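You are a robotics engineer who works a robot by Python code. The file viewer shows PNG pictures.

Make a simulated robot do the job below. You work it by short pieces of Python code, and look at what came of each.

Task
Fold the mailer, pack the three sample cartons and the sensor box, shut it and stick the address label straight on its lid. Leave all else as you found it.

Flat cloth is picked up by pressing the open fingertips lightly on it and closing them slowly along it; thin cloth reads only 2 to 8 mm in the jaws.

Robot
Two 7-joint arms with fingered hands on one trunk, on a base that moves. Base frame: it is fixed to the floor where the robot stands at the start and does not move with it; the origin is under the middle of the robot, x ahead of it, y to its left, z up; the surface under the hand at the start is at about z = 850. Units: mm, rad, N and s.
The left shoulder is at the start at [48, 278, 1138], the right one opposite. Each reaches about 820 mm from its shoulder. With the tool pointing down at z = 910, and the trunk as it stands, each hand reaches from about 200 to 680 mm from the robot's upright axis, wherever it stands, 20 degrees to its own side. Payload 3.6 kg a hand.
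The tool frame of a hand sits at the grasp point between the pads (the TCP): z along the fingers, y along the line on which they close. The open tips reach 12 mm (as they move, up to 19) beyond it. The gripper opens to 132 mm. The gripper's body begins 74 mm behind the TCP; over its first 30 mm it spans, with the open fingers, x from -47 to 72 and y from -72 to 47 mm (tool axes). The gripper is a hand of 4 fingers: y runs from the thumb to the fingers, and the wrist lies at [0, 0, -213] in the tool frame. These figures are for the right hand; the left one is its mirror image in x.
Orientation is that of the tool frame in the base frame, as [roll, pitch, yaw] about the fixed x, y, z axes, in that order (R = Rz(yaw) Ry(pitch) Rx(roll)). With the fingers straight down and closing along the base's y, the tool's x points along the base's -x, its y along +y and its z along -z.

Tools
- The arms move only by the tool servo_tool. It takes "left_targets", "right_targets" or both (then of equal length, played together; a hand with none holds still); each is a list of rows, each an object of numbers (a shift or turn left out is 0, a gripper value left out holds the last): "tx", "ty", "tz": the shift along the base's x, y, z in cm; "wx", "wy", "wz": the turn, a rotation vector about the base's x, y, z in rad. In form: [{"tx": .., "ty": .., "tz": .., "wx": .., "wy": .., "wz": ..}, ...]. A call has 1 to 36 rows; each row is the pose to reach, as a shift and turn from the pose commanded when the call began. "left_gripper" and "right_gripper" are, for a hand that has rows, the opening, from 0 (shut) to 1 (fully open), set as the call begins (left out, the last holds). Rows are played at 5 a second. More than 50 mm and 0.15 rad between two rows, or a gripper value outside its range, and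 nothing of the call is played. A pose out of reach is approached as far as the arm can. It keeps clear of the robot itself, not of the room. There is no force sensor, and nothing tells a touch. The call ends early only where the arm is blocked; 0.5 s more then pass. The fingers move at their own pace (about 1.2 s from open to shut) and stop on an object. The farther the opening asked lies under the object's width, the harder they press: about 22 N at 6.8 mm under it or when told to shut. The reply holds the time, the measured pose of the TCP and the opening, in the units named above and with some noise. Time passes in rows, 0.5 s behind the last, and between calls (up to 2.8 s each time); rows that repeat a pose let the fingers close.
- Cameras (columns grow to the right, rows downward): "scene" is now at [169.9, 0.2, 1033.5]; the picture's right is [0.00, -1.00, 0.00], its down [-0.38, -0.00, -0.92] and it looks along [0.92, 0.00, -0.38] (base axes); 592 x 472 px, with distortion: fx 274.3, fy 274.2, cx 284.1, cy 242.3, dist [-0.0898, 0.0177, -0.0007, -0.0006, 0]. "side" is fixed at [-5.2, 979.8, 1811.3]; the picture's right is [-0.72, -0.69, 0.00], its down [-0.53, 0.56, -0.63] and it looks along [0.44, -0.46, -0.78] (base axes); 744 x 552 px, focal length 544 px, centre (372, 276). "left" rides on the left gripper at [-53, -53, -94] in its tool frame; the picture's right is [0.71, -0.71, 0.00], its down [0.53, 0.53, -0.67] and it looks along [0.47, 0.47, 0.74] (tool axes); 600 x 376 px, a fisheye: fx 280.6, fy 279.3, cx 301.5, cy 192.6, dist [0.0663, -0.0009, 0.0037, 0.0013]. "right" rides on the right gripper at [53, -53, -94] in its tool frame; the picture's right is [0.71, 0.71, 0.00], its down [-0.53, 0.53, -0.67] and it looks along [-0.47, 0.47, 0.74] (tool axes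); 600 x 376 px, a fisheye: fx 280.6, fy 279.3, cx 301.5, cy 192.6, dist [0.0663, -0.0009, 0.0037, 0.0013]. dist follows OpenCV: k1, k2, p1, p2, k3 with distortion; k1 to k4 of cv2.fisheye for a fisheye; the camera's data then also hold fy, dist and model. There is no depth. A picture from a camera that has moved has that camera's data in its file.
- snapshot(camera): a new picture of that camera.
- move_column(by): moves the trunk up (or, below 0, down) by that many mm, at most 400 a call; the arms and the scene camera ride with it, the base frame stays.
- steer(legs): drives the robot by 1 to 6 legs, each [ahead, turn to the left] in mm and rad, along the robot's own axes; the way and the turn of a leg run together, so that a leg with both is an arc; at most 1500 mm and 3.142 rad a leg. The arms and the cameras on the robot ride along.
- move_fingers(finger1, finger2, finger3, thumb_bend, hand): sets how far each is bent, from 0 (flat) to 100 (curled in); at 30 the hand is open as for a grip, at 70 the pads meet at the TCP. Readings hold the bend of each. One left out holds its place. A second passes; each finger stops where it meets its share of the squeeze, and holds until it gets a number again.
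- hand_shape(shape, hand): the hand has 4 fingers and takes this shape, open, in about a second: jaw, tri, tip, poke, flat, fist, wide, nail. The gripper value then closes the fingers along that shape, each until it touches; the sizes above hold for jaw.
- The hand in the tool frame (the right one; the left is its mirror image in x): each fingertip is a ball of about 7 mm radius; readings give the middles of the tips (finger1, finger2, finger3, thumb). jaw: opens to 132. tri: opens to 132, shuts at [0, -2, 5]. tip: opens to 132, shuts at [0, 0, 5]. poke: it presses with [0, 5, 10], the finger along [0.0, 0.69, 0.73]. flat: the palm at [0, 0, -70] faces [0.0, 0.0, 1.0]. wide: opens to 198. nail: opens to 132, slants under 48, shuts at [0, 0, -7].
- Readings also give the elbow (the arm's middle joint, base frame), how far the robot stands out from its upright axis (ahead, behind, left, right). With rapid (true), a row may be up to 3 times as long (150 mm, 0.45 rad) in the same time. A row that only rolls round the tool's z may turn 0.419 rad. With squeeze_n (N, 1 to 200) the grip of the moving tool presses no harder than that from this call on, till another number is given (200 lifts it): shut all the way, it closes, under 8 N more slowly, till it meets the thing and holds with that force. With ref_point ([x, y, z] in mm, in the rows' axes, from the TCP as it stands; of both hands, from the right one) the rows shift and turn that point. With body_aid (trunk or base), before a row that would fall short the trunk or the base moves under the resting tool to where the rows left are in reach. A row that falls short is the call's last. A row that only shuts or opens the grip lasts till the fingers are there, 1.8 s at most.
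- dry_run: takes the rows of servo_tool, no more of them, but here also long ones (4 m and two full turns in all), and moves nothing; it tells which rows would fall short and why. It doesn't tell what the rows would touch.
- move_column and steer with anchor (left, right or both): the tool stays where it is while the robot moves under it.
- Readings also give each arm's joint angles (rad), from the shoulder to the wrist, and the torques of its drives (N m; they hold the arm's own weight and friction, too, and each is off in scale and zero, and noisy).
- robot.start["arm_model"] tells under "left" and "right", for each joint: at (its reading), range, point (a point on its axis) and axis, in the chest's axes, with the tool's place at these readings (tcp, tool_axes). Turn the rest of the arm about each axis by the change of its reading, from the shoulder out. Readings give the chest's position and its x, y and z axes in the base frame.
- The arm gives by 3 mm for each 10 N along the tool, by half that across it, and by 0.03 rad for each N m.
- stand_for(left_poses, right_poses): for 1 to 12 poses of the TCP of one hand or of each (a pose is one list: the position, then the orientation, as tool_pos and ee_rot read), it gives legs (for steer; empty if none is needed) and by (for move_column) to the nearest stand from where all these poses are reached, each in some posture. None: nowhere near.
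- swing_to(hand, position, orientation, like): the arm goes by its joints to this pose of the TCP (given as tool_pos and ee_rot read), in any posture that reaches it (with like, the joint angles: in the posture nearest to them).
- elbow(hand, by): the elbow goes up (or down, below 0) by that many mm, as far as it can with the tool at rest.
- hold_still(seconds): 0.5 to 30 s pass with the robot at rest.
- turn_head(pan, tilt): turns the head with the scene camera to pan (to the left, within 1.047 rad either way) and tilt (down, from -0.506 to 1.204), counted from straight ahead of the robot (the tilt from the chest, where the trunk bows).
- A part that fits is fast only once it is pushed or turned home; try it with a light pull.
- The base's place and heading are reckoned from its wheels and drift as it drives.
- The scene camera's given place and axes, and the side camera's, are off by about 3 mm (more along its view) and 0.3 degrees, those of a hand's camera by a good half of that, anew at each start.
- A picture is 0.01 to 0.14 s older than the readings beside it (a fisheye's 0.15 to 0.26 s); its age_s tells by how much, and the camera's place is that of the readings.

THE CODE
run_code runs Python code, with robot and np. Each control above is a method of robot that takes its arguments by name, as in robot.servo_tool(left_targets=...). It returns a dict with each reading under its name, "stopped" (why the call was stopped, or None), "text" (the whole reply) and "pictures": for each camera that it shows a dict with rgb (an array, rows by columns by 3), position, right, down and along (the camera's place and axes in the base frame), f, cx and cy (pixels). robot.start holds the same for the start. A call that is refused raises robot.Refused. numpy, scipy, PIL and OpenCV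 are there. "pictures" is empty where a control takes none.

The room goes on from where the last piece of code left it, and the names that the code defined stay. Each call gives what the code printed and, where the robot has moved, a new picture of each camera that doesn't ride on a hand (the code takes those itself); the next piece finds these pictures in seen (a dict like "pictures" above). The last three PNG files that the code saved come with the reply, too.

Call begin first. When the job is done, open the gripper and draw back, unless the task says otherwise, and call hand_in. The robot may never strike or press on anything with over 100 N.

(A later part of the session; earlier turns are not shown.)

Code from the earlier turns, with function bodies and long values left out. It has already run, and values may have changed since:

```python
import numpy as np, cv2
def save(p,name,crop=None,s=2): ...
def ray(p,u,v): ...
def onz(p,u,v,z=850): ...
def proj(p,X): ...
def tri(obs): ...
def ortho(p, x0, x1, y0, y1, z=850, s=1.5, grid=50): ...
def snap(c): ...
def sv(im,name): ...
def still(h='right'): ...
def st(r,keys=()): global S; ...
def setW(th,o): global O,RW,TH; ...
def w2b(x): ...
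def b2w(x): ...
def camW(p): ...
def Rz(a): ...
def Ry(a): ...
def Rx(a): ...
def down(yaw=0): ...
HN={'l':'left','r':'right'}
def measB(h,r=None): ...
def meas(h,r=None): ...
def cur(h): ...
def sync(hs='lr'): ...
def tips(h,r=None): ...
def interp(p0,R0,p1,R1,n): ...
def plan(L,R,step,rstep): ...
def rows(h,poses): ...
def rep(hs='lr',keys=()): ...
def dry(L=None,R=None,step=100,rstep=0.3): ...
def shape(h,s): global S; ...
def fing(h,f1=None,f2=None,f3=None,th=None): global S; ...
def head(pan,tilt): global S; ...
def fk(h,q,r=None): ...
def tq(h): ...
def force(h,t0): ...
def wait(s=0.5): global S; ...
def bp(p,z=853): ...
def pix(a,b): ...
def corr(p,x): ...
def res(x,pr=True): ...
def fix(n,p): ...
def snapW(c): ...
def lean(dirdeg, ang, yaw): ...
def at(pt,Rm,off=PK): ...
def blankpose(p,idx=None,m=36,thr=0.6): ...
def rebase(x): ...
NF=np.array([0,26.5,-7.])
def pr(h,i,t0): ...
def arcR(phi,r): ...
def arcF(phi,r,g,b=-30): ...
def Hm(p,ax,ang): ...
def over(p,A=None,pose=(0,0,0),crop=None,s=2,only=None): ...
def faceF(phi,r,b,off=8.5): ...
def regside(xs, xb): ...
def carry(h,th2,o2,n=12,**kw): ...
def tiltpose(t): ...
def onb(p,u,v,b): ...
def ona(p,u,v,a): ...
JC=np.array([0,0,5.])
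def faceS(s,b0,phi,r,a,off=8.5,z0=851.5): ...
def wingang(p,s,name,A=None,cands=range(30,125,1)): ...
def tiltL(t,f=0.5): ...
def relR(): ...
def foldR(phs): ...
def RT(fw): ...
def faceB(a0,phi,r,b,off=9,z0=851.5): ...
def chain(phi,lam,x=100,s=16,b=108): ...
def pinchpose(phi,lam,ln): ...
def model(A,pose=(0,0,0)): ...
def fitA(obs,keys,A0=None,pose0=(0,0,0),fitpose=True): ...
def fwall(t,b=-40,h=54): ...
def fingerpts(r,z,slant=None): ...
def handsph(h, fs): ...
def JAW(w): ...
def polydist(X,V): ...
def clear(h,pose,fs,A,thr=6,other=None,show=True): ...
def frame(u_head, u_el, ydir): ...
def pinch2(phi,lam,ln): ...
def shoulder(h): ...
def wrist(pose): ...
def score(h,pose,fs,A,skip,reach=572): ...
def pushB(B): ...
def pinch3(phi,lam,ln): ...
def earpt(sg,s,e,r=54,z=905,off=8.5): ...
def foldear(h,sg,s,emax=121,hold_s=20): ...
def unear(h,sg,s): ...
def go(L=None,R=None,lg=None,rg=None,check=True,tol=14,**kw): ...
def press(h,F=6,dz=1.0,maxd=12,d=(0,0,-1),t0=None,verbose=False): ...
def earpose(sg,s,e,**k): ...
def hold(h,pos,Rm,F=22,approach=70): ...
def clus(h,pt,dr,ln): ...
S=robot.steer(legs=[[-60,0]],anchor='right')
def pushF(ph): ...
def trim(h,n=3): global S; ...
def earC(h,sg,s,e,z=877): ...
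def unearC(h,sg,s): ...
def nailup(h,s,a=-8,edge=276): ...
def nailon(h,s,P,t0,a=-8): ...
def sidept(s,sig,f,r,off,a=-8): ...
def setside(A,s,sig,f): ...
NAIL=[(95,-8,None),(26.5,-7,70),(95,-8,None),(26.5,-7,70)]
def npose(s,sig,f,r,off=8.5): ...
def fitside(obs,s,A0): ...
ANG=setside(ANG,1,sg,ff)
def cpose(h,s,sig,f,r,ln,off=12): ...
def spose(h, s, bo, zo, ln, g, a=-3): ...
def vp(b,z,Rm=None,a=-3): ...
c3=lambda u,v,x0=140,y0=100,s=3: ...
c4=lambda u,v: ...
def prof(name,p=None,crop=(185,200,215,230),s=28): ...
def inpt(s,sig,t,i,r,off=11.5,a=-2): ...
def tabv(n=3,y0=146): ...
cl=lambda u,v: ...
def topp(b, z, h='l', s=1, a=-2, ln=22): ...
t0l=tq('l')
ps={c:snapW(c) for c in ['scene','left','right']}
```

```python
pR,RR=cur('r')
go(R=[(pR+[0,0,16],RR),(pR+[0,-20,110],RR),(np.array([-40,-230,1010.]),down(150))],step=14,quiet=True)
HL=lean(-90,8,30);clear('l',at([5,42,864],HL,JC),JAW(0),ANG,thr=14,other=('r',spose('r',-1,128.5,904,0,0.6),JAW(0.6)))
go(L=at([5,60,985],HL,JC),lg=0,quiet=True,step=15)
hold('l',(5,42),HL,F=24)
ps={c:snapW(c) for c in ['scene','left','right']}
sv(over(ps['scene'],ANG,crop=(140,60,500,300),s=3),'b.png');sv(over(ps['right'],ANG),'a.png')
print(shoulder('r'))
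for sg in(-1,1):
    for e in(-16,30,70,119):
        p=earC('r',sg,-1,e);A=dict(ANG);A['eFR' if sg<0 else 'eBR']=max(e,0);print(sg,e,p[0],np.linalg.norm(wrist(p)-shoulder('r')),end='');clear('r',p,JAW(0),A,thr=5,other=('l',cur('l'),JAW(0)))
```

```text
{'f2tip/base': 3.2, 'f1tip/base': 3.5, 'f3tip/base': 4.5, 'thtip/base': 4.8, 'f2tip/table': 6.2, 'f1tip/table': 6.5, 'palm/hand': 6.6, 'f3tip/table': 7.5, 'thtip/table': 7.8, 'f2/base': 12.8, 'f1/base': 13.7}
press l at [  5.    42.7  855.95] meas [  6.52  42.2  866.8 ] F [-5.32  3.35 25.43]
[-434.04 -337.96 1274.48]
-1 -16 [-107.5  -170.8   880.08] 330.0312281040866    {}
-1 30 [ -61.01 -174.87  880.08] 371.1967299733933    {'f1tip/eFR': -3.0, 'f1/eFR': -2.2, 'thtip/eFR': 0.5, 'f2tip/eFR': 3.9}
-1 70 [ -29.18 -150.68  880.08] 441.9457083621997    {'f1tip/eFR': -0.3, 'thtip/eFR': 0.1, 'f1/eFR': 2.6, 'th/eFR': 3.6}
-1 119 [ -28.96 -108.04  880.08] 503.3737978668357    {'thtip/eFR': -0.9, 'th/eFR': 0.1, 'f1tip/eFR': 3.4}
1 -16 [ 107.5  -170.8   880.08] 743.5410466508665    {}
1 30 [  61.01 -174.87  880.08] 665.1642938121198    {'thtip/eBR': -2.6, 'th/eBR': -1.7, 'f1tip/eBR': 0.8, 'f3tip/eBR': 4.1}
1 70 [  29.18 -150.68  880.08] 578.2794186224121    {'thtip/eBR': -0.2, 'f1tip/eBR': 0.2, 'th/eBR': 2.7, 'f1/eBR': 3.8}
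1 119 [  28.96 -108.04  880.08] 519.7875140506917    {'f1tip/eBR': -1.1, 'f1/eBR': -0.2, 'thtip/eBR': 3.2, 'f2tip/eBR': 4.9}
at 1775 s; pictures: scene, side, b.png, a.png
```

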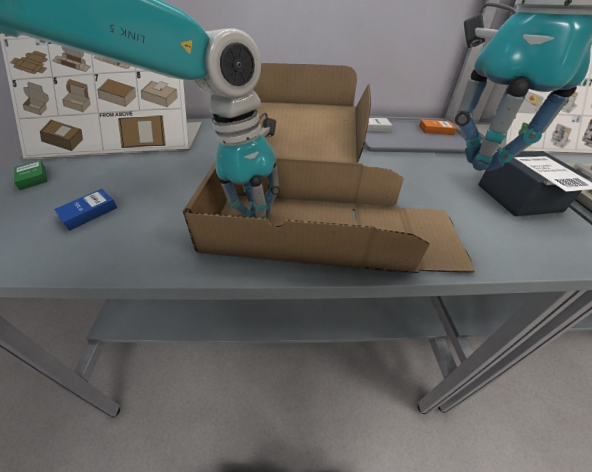

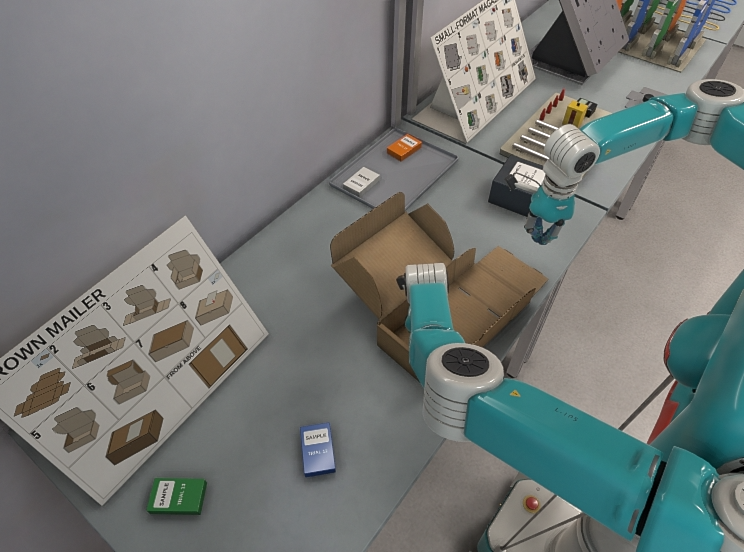

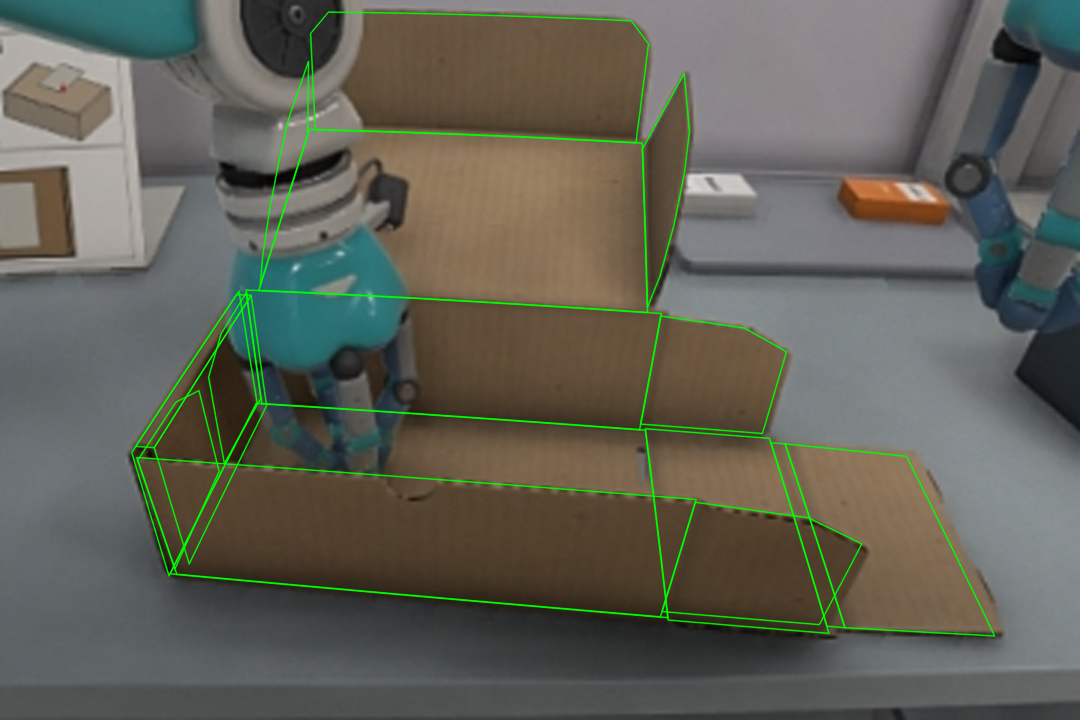

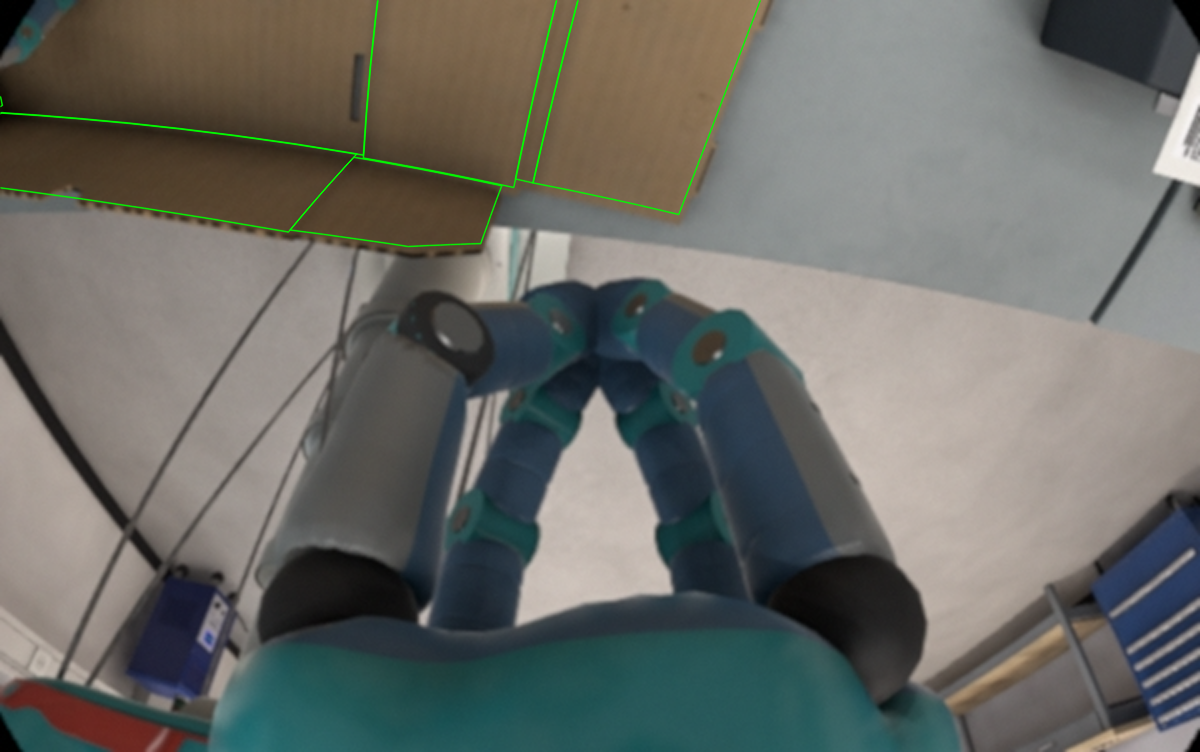

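```python
p=earC('r',-1,-1,-16)
dry(R=[(np.array([-130,-220,990.]),p[1]),(p[0]+[-15,-10,60],p[1]),p]+[earC('r',-1,-1,e) for e in(20,50,80,119)])
```

```text
right hand would fall short: row 4, 5, 6, 7 (row 4: joint 4 at its end (1 is at the shoulder); short by 21.0 mm and 0.227 rad; another posture of the arm reaches the last pose; with body_aid the robot looks for a place from which the rows are in reach)
right fingertips at the last pose, as now bent (base frame): [[280.0, 321.0, 879.0], [282.0, 317.0, 873.0], [274.0, 316.0, 874.0], [273.0, 320.0, 882.0]]
at 1775 s; pictures: scene, side
```

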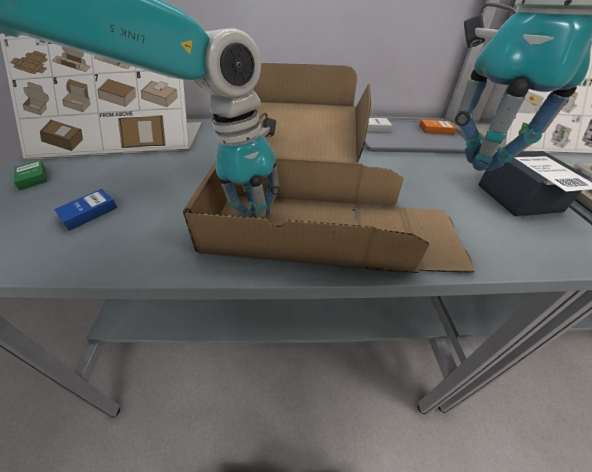

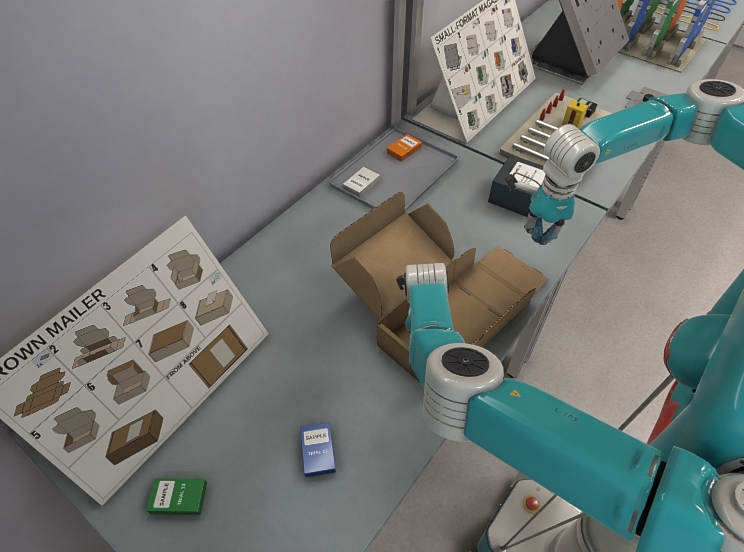

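```python
AP=[clus('r',[-120,-230,985],28,5),clus('r',[-120,-205,925],28,22),clus('r',[-115,-180,890],28,42),p]
dry(R=AP+[earC('r',-1,-1,e) for e in(20,50,80,119)])
for q in AP: clear('r',q,JAW(0),ANG,thr=10)
```

```text
right hand would fall short: row 4, 5, 6, 7 (row 4: joint 5 at its end (1 is at the shoulder); short by 15.0 mm and 0.122 rad; another posture of the arm reaches the last pose; with body_aid the robot looks for a place from which the rows are in reach)
right fingertips at the last pose, as now bent (base frame): [[280.0, 321.0, 879.0], [282.0, 317.0, 873.0], [274.0, 316.0, 874.0], [273.0, 320.0, 882.0]]
    {}
    {}
    {}
    {}
at 1775 s; pictures: scene, side
```

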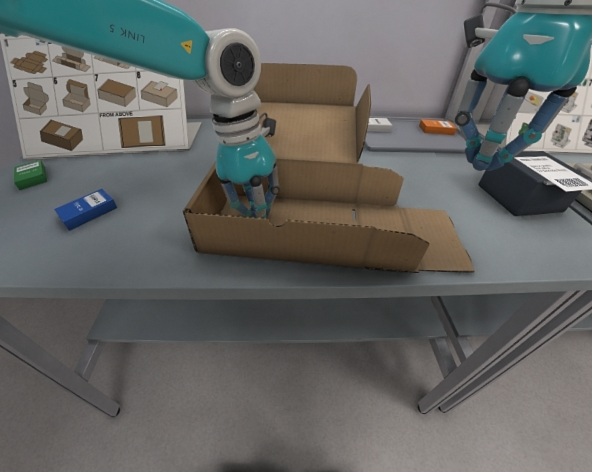

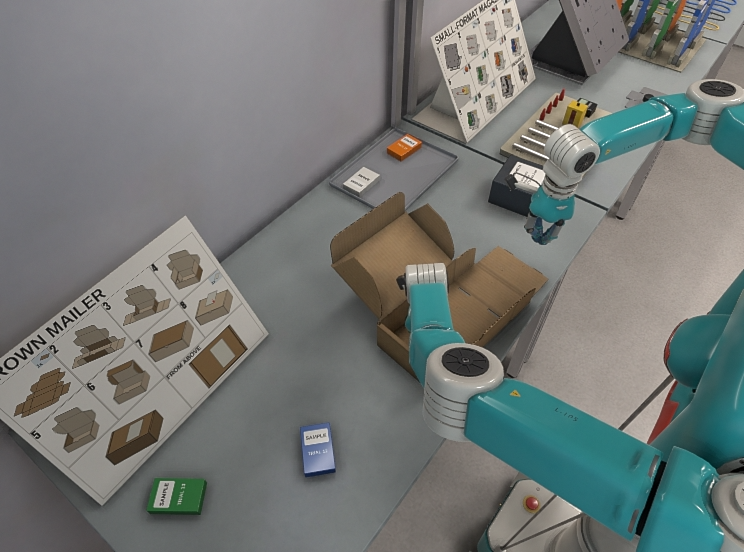

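```python
def earC2(h,sg,s,e,drs,ln=50,z=877,rs=(60,58,47),off=12):
    r=np.interp(e,[0,70,120],rs);dr=np.interp(e,[0,90,120],drs)
    return clus(h,earpt(sg,s,e,r=r,z=z,off=off),dr,ln)
def dtxt(**k):
    out=plan(k.get('L'),k.get('R'),100,0.3)
    return robot.dry_run(**{HN[h]+'_targets':rows(h,out[h][:36]) for h in out})['text'].split('\n')[0][:150]
for d0,ln in((40,50),(50,50),(60,50),(40,44),(55,42)):
    AP=[clus('r',[-120,-230,985],d0,5),clus('r',[-120,-205,925],d0,22),clus('r',[-115,-180,890],d0,42)]
    print(d0,ln,dtxt(R=AP+[earC2('r',-1,-1,e,(d0,85,97),ln) for e in(-18,20,50,80,119)]))
    for e in(-18,0,30):
        A=dict(ANG);A['eFR']=max(e,0);clear('r',earC2('r',-1,-1,e,(d0,85,97),ln),JAW(0),A,thr=3)
```

```text
40 50 every row is in reach
    {}
    {'f1/eFR': -8.0, 'f1tip/eFR': -6.7, 'f2tip/eFR': 1.4, 'thtip/eFR': 2.4}
    {'f1/eFR': -4.5, 'f1tip/eFR': -4.5, 'thtip/eFR': 1.2}
50 50 every row is in reach
    {}
    {'f1/eFR': -9.8, 'f1tip/eFR': -7.7, 'f2tip/eFR': 0.4}
    {'f1/eFR': -5.9, 'f1tip/eFR': -5.4, 'thtip/eFR': 1.9, 'f2tip/eFR': 2.5}
60 50 every row is in reach
    {}
    {'f1/eFR': -8.8, 'f1tip/eFR': -8.5, 'f2tip/eFR': -1.8, 'f2/eFR': 2.7}
    {'f1/eFR': -7.3, 'f1tip/eFR': -6.2, 'f2tip/eFR': 1.8, 'thtip/eFR': 2.6}
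40 44 every row is in reach
    {}
    {'f1/eFR': -9.5, 'f1tip/eFR': -7.6, 'f2tip/eFR': 1.7, 'thtip/eFR': 2.2}
    {'f1/eFR': -6.3, 'f1tip/eFR': -5.5, 'thtip/eFR': 0.9}
55 42 every row is in reach
    {}
    {'f1tip/eFR': -9.0, 'f1/eFR': -8.2, 'f2tip/eFR': -0.5}
    {'f1/eFR': -8.7, 'f1tip/eFR': -7.0, 'thtip/eFR': 1.8, 'f2tip/eFR': 2.5}
at 1775 s; pictures: scene, side
```

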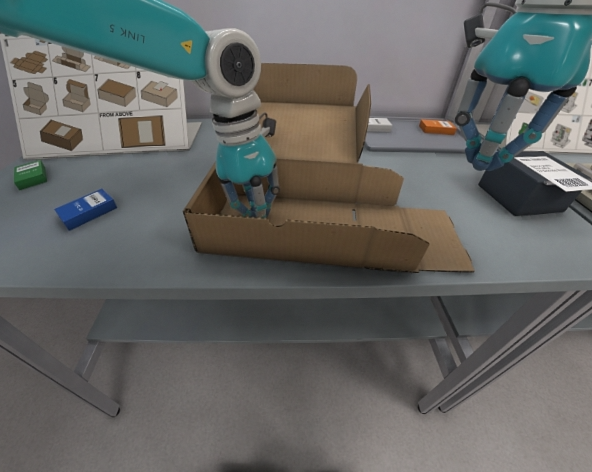

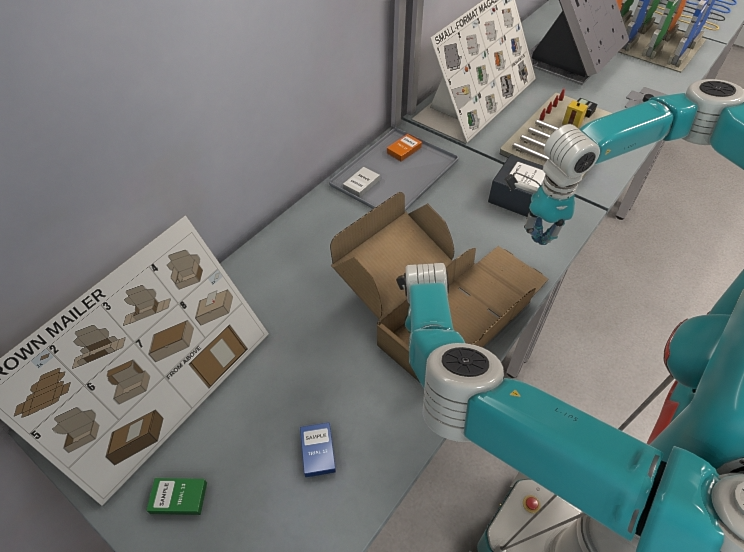

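```python
d0=40;EC=lambda e:earC2('r',-1,-1,e,(d0,85,97),52,rs=(58,56,47))
AP=[clus('r',[-120,-230,985],d0,5),clus('r',[-120,-205,925],d0,22),clus('r',[-115,-180,890],d0,42)]
go(R=AP+[EC(-20)],step=15,quiet=True,hold=1);t0r=tq('r');print(meas('r')[0]-cur('r')[0])
for e in(0,15,30,45,60,75,90,100,110,119):
    go(R=EC(e),step=5,quiet=True);f=force('r',t0r);print(e,meas('r')[0]-cur('r')[0],f)
    if np.linalg.norm(f)>14: break
ps={c:snapW(c) for c in ['scene','right']}
A=dict(ANG);A['eFR']=119
sv(over(ps['scene'],A,crop=(140,60,500,300),s=3),'b.png');sv(over(ps['right'],A),'a.png')
```

```text
[-1.04 -0.43  0.52]
0 [-1.08  1.61  0.42] [-0.06  1.32 -0.64]
15 [-0.56 -0.04 -0.18] [-2.27  1.95 -1.18]
30 [-0.43  0.6   1.72] [-3.28  2.87 -1.51]
45 [-1.    0.85  1.42] [-1.72  5.87 -5.09]
60 [-0.35  0.06  1.52] [-0.62  7.25 -7.91]
75 [-2.49  0.59  0.32] [-1.41  7.08 -9.13]
90 [-1.15 -0.46  2.52] [-1.54  4.31 -9.29]
100 [0.06 1.42 2.22] [-2.04  6.02 -9.78]
110 [-1.79  0.87  2.12] [-2.11  4.61 -9.74]
119 [0.21 1.87 1.42] [-2.11  5.24 -9.68]
at 1790 s; pictures: scene, side, b.png, a.png
```

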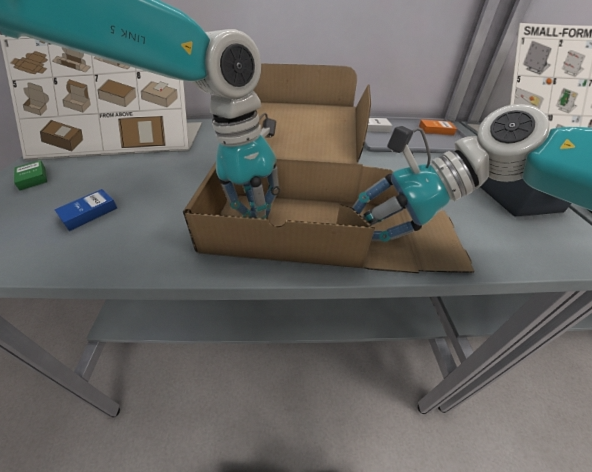

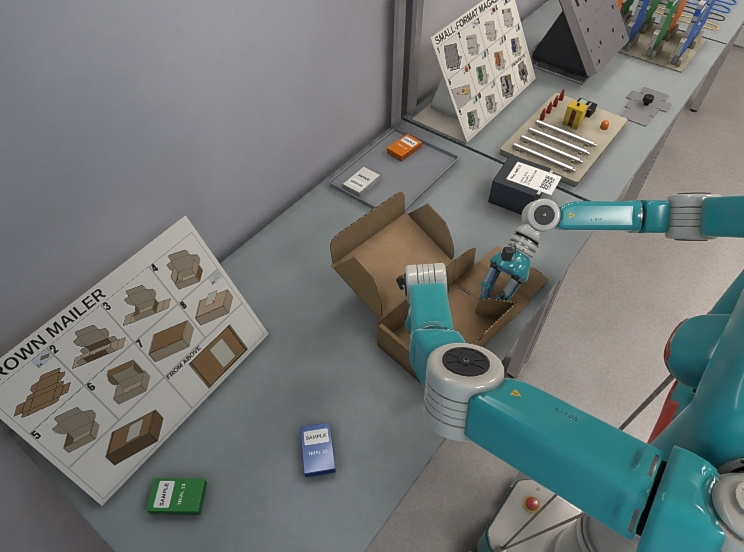

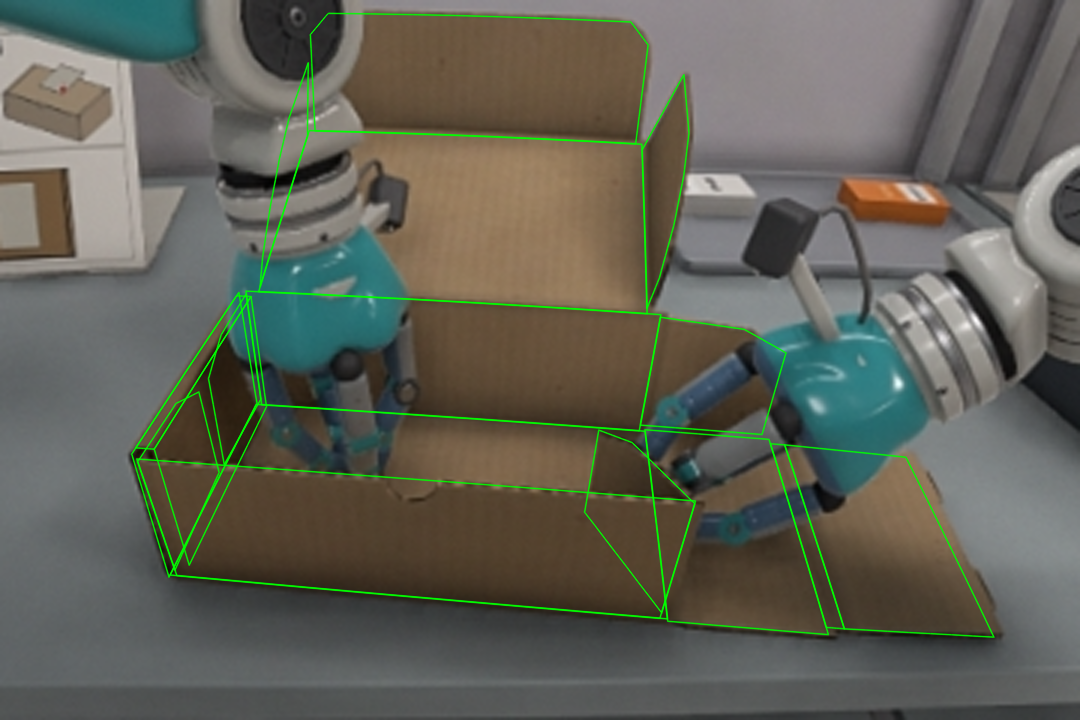

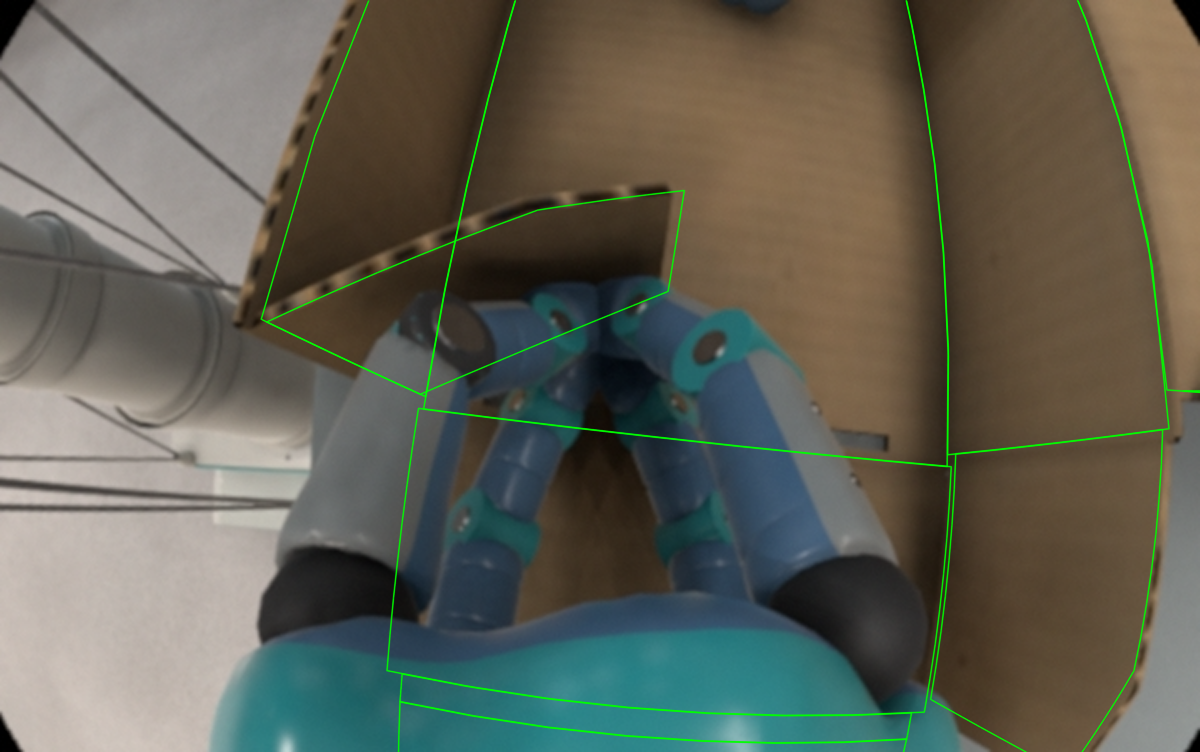

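```python
wait(19)
p=EC(85);go(R=[EC(104),p,(p[0]+[0,-40,10],p[1]),(p[0]+[0,-70,70],p[1])],step=10,quiet=True)
ANG['eFR']=92
ps={c:snapW(c) for c in ['scene','right']}
sv(over(ps['scene'],ANG,crop=(140,60,500,300),s=3),'b.png');sv(over(ps['right'],ANG),'a.png')
sh=shoulder('r')
for d0,ln in((140,52),(125,50),(110,48),(100,45)):
    E=lambda e:earC2('r',1,-1,e,(d0,92,83),ln,rs=(60,56,47))
    print(d0,ln,[round(np.linalg.norm(wrist(E(e))-sh)) for e in(-25,0,30,60)],[round(np.linalg.norm(wrist(E(e))-sh-[120,0,0])) for e in(-25,0,30,60)])
    for e in(-25,-10,0,30,60,90,119):
        A=dict(ANG);A['eBR']=max(e,0);clear('r',E(e),JAW(0),A,thr=4)
print(S['text'][-900:])
```

```text
140 52 [735, 711, 648, 587] [624, 601, 540, 482]
    {}
    {'th/eBR': 3.3}
    {'th/eBR': -6.9, 'thtip/eBR': -5.9, 'f3tip/eBR': 1.6, 'f1tip/eBR': 2.9}
    {'thtip/eBR': -3.9, 'th/eBR': -3.7, 'f1tip/eBR': 1.7, 'f3tip/eBR': 3.2}
    {'thtip/eBR': -1.2, 'th/eBR': 0.2, 'f1tip/eBR': 0.9}
    {'f1tip/eBR': 0.3, 'thtip/eBR': 0.6, 'f1/eBR': 3.5}
    {'f1tip/eBR': -1.1, 'f1/eBR': -0.1, 'thtip/eBR': 3.2}
125 50 [697, 674, 620, 571] [587, 565, 512, 465]
    {}
    {'th/eBR': 0.3, 'thtip/eBR': 2.6}
    {'th/eBR': -9.9, 'thtip/eBR': -7.6, 'f3tip/eBR': -0.3}
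    {'th/eBR': -6.3, 'thtip/eBR': -5.5, 'f3tip/eBR': 2.3, 'f1tip/eBR': 2.7}
    {'thtip/eBR': -2.3, 'th/eBR': -1.5, 'f1tip/eBR': 1.2}
    {'f1tip/eBR': 0.1, 'thtip/eBR': 0.5, 'f1/eBR': 2.9, 'th/eBR': 3.8}
    {'f1tip/eBR': -1.5, 'f1/eBR': -0.7, 'thtip/eBR': 3.1}
110 48 [657, 634, 591, 555] [547, 525, 484, 450]
    {}
    {'th/eBR': -2.9, 'thtip/eBR': 1.6}
    {'thtip/eBR': -8.6, 'th/eBR': -8.0, 'f3tip/eBR': -3.8, 'f3/eBR': 0.2}
    {'th/eBR': -8.6, 'thtip/eBR': -6.8, 'f3tip/eBR': 1.4, 'f1tip/eBR': 3.6}
    {'thtip/eBR': -3.4, 'th/eBR': -3.2, 'f1tip/eBR': 1.6}
    {'f1tip/eBR': 0.0, 'thtip/eBR': 0.4, 'f1/eBR': 2.2, 'th/eBR': 3.1}
    {'f1tip/eBR': -1.8, 'f1/eBR': -1.3, 'thtip/eBR': 3.0}
100 45 [627, 605, 570, 542] [518, 496, 463, 437]
    {}
    {'th/eBR': -6.0, 'thtip/eBR': 1.4, 'f3/eBR': 2.3}
    {'thtip/eBR': -8.9, 'th/eBR': -7.1, 'f3tip/eBR': -6.1, 'f3/eBR': -2.3}
    {'th/eBR': -9.8, 'thtip/eBR': -7.7, 'f3tip/eBR': 0.5}
    {'th/eBR': -4.8, 'thtip/eBR': -4.4, 'f1tip/eBR': 1.8}
    {'f1tip/eBR': -0.2, 'thtip/eBR': 0.2, 'f1/eBR': 1.3, 'th/eBR': 2.2}
    {'f1tip/eBR': -2.3, 'f1/eBR': -2.2, 'thtip/eBR': 2.8}
, 0.955, -1.461, 1.051, -0.281]
left_joint torques: [8.46, 0.39, -0.62, -2.08, -0.52, -0.54, 0.15]
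left_elbow: [123.0, 669.9, 1196.1]
right_tool_pos: [280.9, 215.7, 949.8]
right_ee_rot: [-2.401, -0.595, 0.394]
right_grip_width: 0.0
right_shape: jaw
right_bend: [71.0, 69.0, 70.0, 70.0]
right_fingertips: [[4.1, -0.3, 5.7], [0.1, 5.4, 7.4], [-4.7, 0.4, 5.8], [0.1, -6.6, 3.9]]
right_joint angles: [0.426, 0.862, -0.539, 1.719, -1.496, 0.988, -1.724]
right_joint torques: [9.5, 6.52, 4.72, 2.02, 0.43, -0.36, -0.11]
right_elbow: [16.7, -113.4, 1085.6]
right joints allow a turn about the tool's z of: [4.712, -1.222]
trunk travel left (down, up): [-539.0, 137.0]
robot x, y, heading: [-194.2, 371.3, 0.097]
stands out: [620.0, 255.0, 352.0, 578.0]
chest position: [-194.3, 370.6, 1261.3]
chest axes: [[0.9958, 0.0915, -0.0039], [-0.0915, 0.9958, 0.0], [0.0039, 0.0004, 1.0]]
head pan, tilt: [0.0, 0.75]
at 1813 s; pictures: scene, side, b.png, a.png
```

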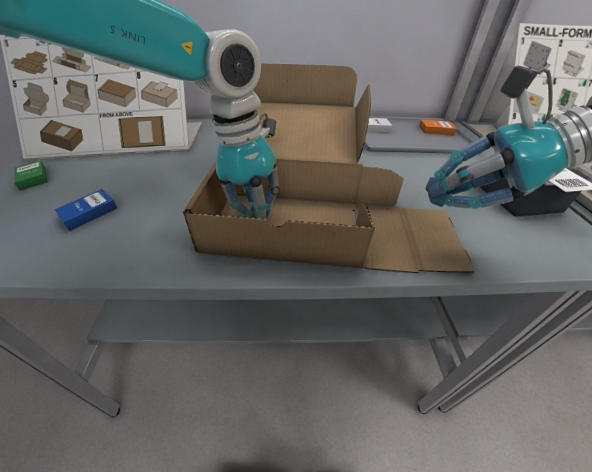

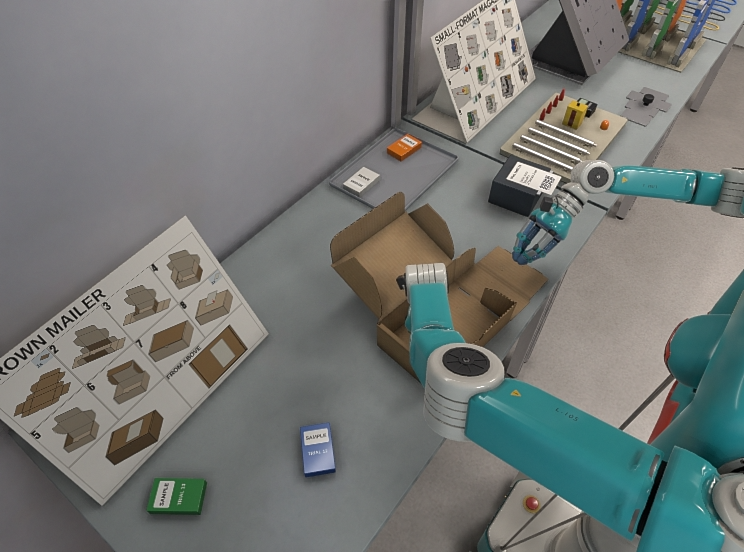

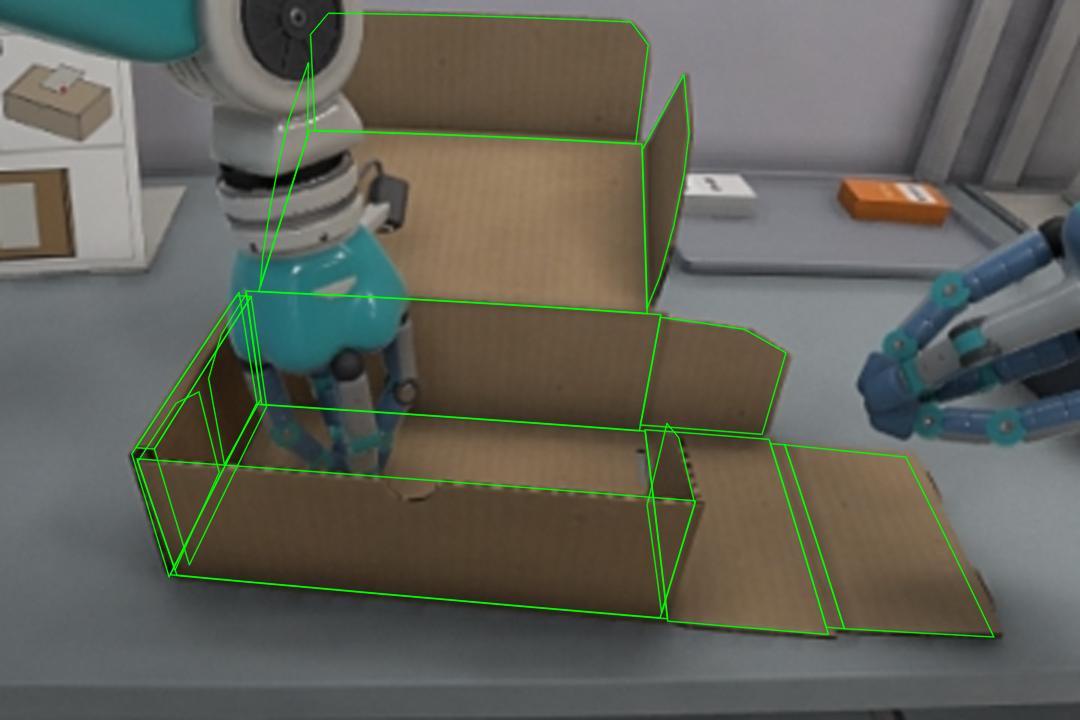

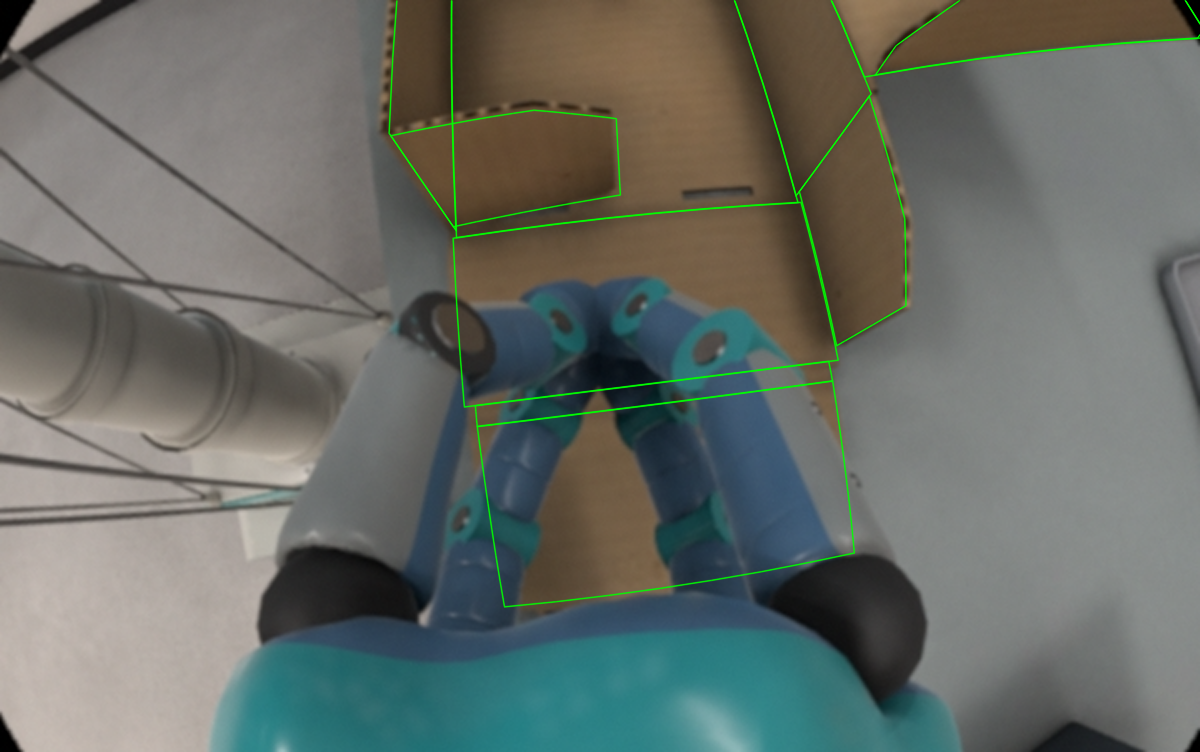

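```python
for d0,ln in((95,42),(90,42),(85,42),(90,35)):
    E=lambda e:earC2('r',1,-1,e,(d0,90,83),np.interp(e,[0,60],[ln,52]),rs=(62,57,47))
    q=E(-24);AP=[(np.array([60,-245,960.]),q[1]),(q[0]+[0,-45,15],q[1]),q]
    print(d0,ln,q[0],dtxt(R=AP+[E(e) for e in(0,30,60,90,119)]))
    for e in(-24,-12,0):
        A=dict(ANG);A['eBR']=max(e,0);clear('r',E(e),JAW(0),A,thr=8)
    for w in AP[:2]: clear('r',w,JAW(0),ANG,thr=8)
```

```text
95 42 [ 112.97 -171.59  880.72] every row is in reach
    {'th/eBR': 6.1}
    {'th/eBR': -4.8, 'f3/eBR': 2.9, 'thtip/eBR': 3.8, 'f3tip/eBR': 5.5}
    {'thtip/eBR': -8.9, 'f3tip/eBR': -6.9, 'th/eBR': -6.9, 'f3/eBR': -1.3, 'f1tip/eBR': 6.7, 'f2tip/eBR': 7.7}
    {}
    {}
90 42 [ 112.68 -171.6   880.72] every row is in reach
    {'th/eBR': 4.8}
    {'th/eBR': -5.5, 'f3/eBR': 1.0, 'thtip/eBR': 3.9, 'f3tip/eBR': 4.5}
    {'thtip/eBR': -8.7, 'f3tip/eBR': -8.1, 'th/eBR': -7.0, 'f3/eBR': -2.1, 'f1tip/eBR': 7.1, 'f2tip/eBR': 7.4}
    {}
    {}
85 42 [ 112.39 -171.59  880.72] every row is in reach
    {'th/eBR': 3.6, 'f3/eBR': 7.7}
    {'th/eBR': -6.1, 'f3/eBR': -0.8, 'f3tip/eBR': 3.6, 'thtip/eBR': 4.2}
    {'f3tip/eBR': -9.0, 'thtip/eBR': -8.4, 'th/eBR': -7.1, 'f3/eBR': -2.6, 'f2tip/eBR': 7.0, 'f1tip/eBR': 7.4}
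    {}
    {}
90 35 [ 112.68 -171.13  881.1 ] every row is in reach
    {'th/eBR': 4.3}
    {'th/eBR': -5.5, 'f3/eBR': 0.9, 'thtip/eBR': 4.0, 'f3tip/eBR': 4.4}
    {'thtip/eBR': -8.7, 'f3tip/eBR': -8.1, 'th/eBR': -7.0, 'f3/eBR': -2.3, 'f1tip/eBR': 7.1, 'f2tip/eBR': 7.4}
    {}
    {}
at 1813 s; pictures: scene, side
```

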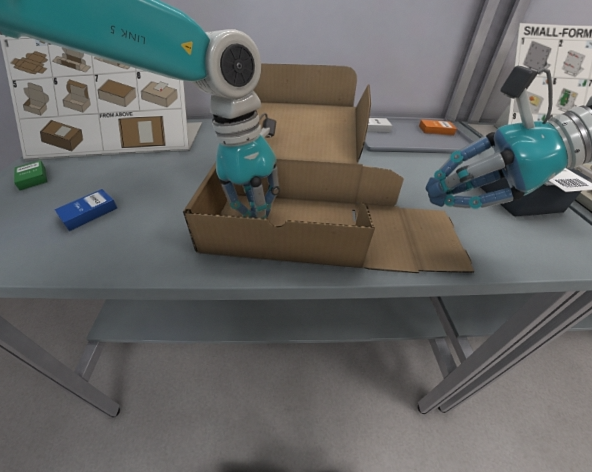

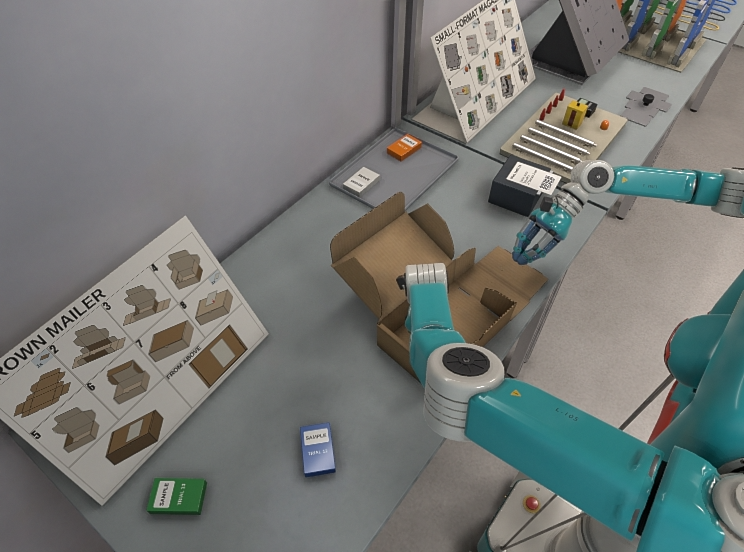

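```python
E=lambda e:earC2('r',1,-1,e,(95,90,83),np.interp(e,[0,60],[42,52]),rs=(62,57,47))
q=E(-24);AP=[(np.array([60,-245,960.]),q[1]),(np.array([105,-235,925.]),q[1]),(q[0]+[0,-40,12],q[1]),q]
go(R=AP,step=15,quiet=True,hold=1);t0r=tq('r');print(meas('r')[0]-cur('r')[0])
for e in(-10,0,15,30,45,60,75,90,100,110,119):
    go(R=E(e),step=5,quiet=True,tol=8);f=force('r',t0r);print(e,meas('r')[0]-cur('r')[0],f)
ps={c:snapW(c) for c in ['scene','right']}
A=dict(ANG);A['eBR']=119
sv(over(ps['right'],A),'a.png')
wait(19)
p=E(85);go(R=[E(104),p,(p[0]+[0,-40,10],p[1]),(p[0]+[-20,-70,70],p[1])],step=10,quiet=True)
ANG['eBR']=91
ps={c:snapW(c) for c in ['scene','right']}
sv(over(ps['scene'],ANG,crop=(140,60,500,300),s=3),'b.png');sv(over(ps['right'],ANG),'c.png')
```

```text
[-1.32  0.61 -0.82]
-10 [-1.5  -0.17 -0.02] [ 0.4  -0.37  0.77]
0 [-1.03 -0.33  0.38] [0.56 0.99 0.13]
15 [-1.23  0.42  0.03] [0.56 0.65 1.35]
30 [ 0.08 -0.75 -0.11] [0.5  0.78 0.1 ]
45 [-1.27 -0.11  0.25] [1.4  0.93 0.58]
60 [-0.61 -0.66  0.02] [ 2.12 -0.57  0.55]
75 [-1.17  0.76  0.72] [ 1.2  -0.74  1.46]
90 [-2.5   0.69  0.62] [ 0.65 -0.4   0.73]
100 [-1.67 -0.11 -0.18] [-0.05 -1.9   1.96]
110 [-1.05  1.31  0.12] [ 0.08 -1.2   1.15]
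119 [-1.85  1.26  0.12] [1.64 0.38 0.2 ]
at 1851 s; pictures: scene, side, a.png, b.png, c.png
```

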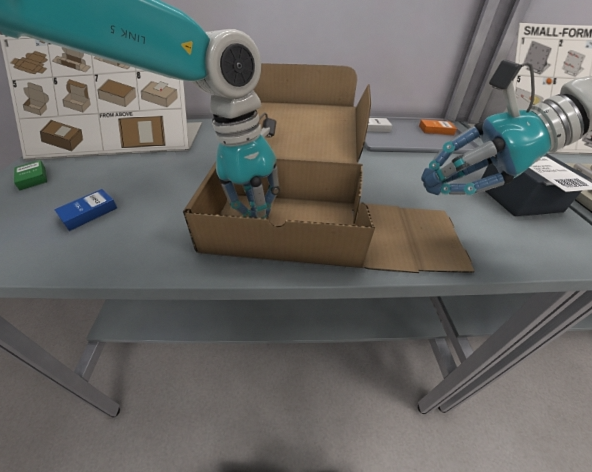

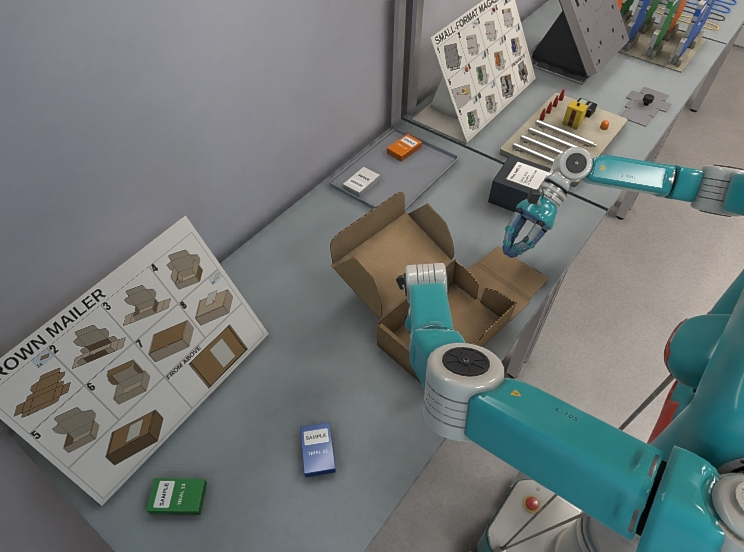

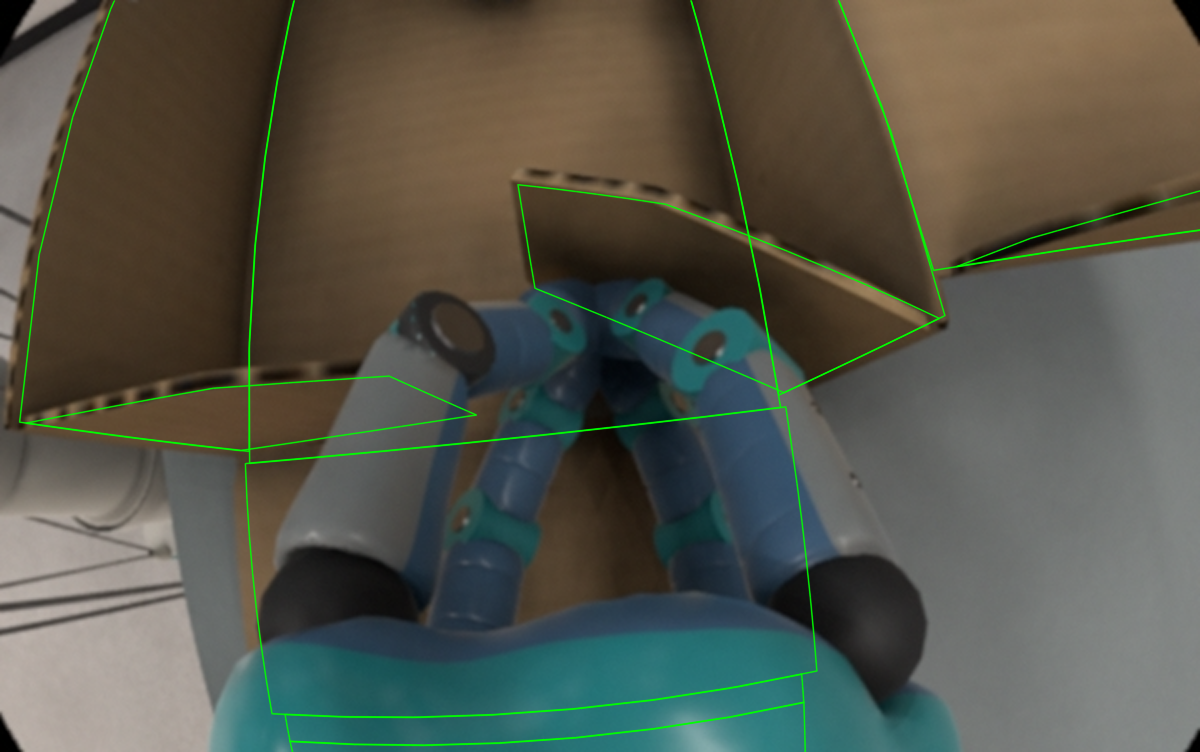

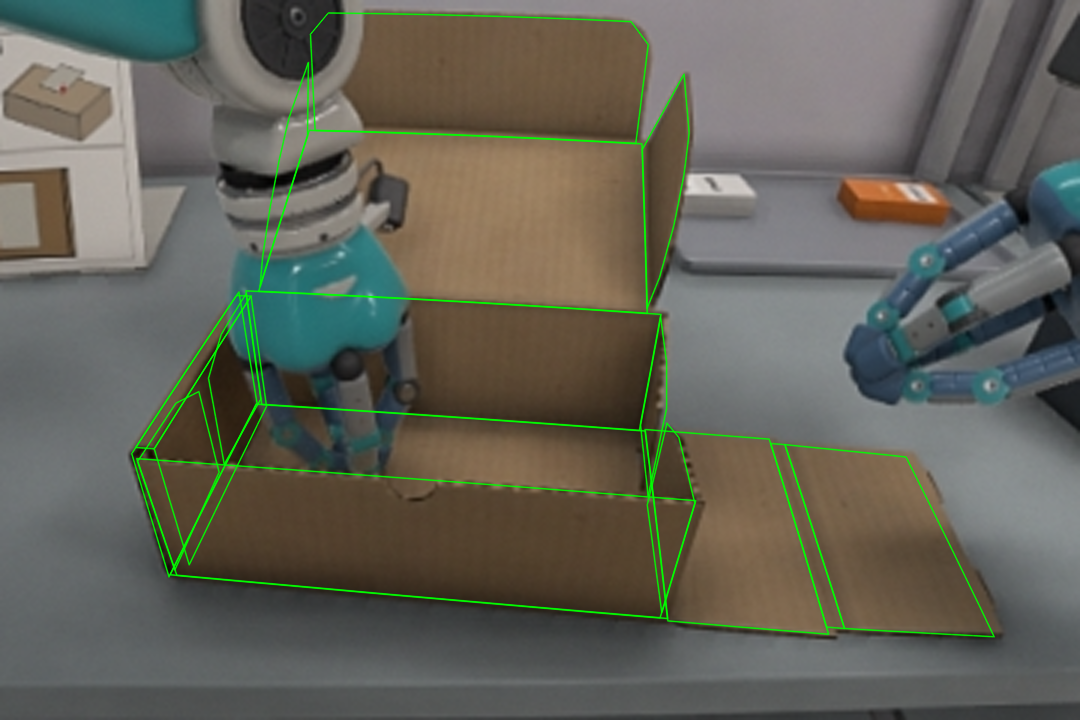

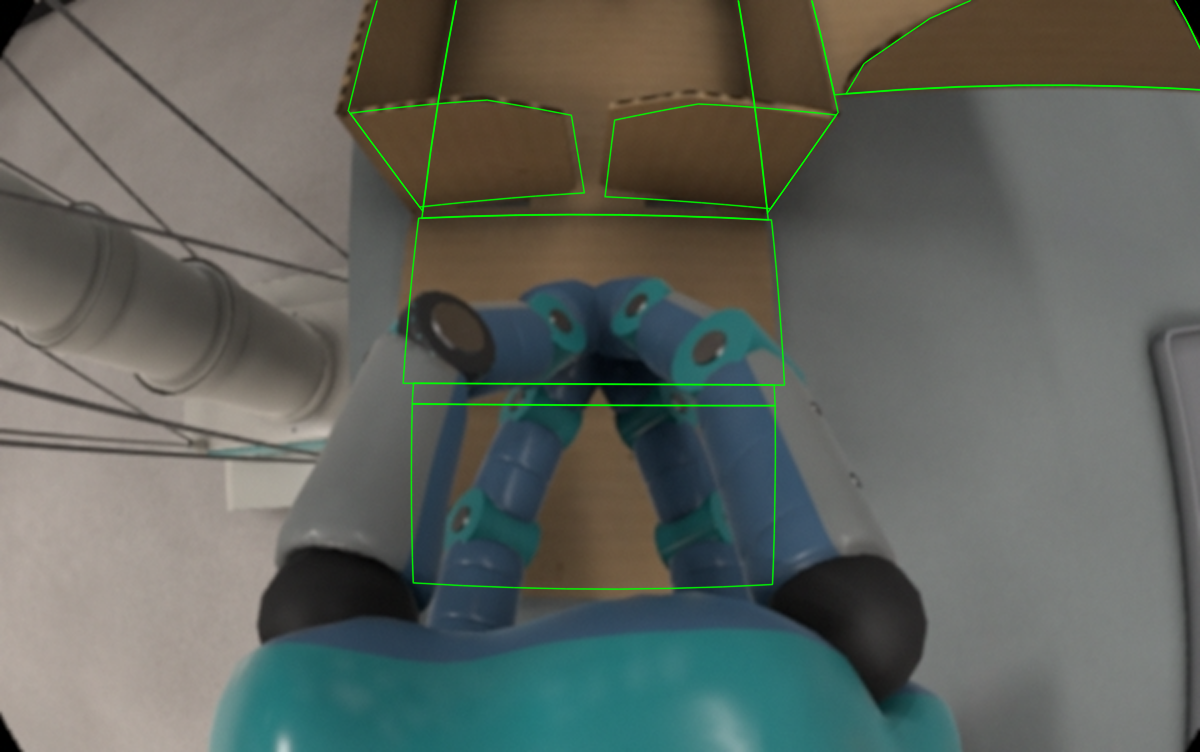

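```python
ANG['eBR']=93
go(R=(np.array([-8,-262,965.]),lean(90,6,180)),step=15,quiet=True)
shape('r','nail');go(rg=0.3,hold=4,quiet=True)
ps={c:snapW(c) for c in ['scene','right']}
sv(over(ps['right'],ANG),'c.png');print(S['right_fingertips'],tips('r'))
clear('r',at([-8,-290,861],lean(90,6,180),NF),NAIL,ANG,thr=8)
```

```text
[[97.3, -0.2, -10.1], [0.2, 26.4, -7.0], [-94.8, -0.2, -8.0], [-0.5, -27.4, -6.5]] [[  88.48 -262.08  976.26]
 [  -8.52 -288.55  970.18]
 [-103.62 -262.54  973.79]
 [  -9.42 -235.    975.35]]
    {'f2tip/table': 4.0, 'thtip/iR': 6.5, 'f2/table': 6.6, 'f3tip/table': 7.8, 'f1tip/table': 7.8}
at 1857 s; pictures: scene, side, c.png
```

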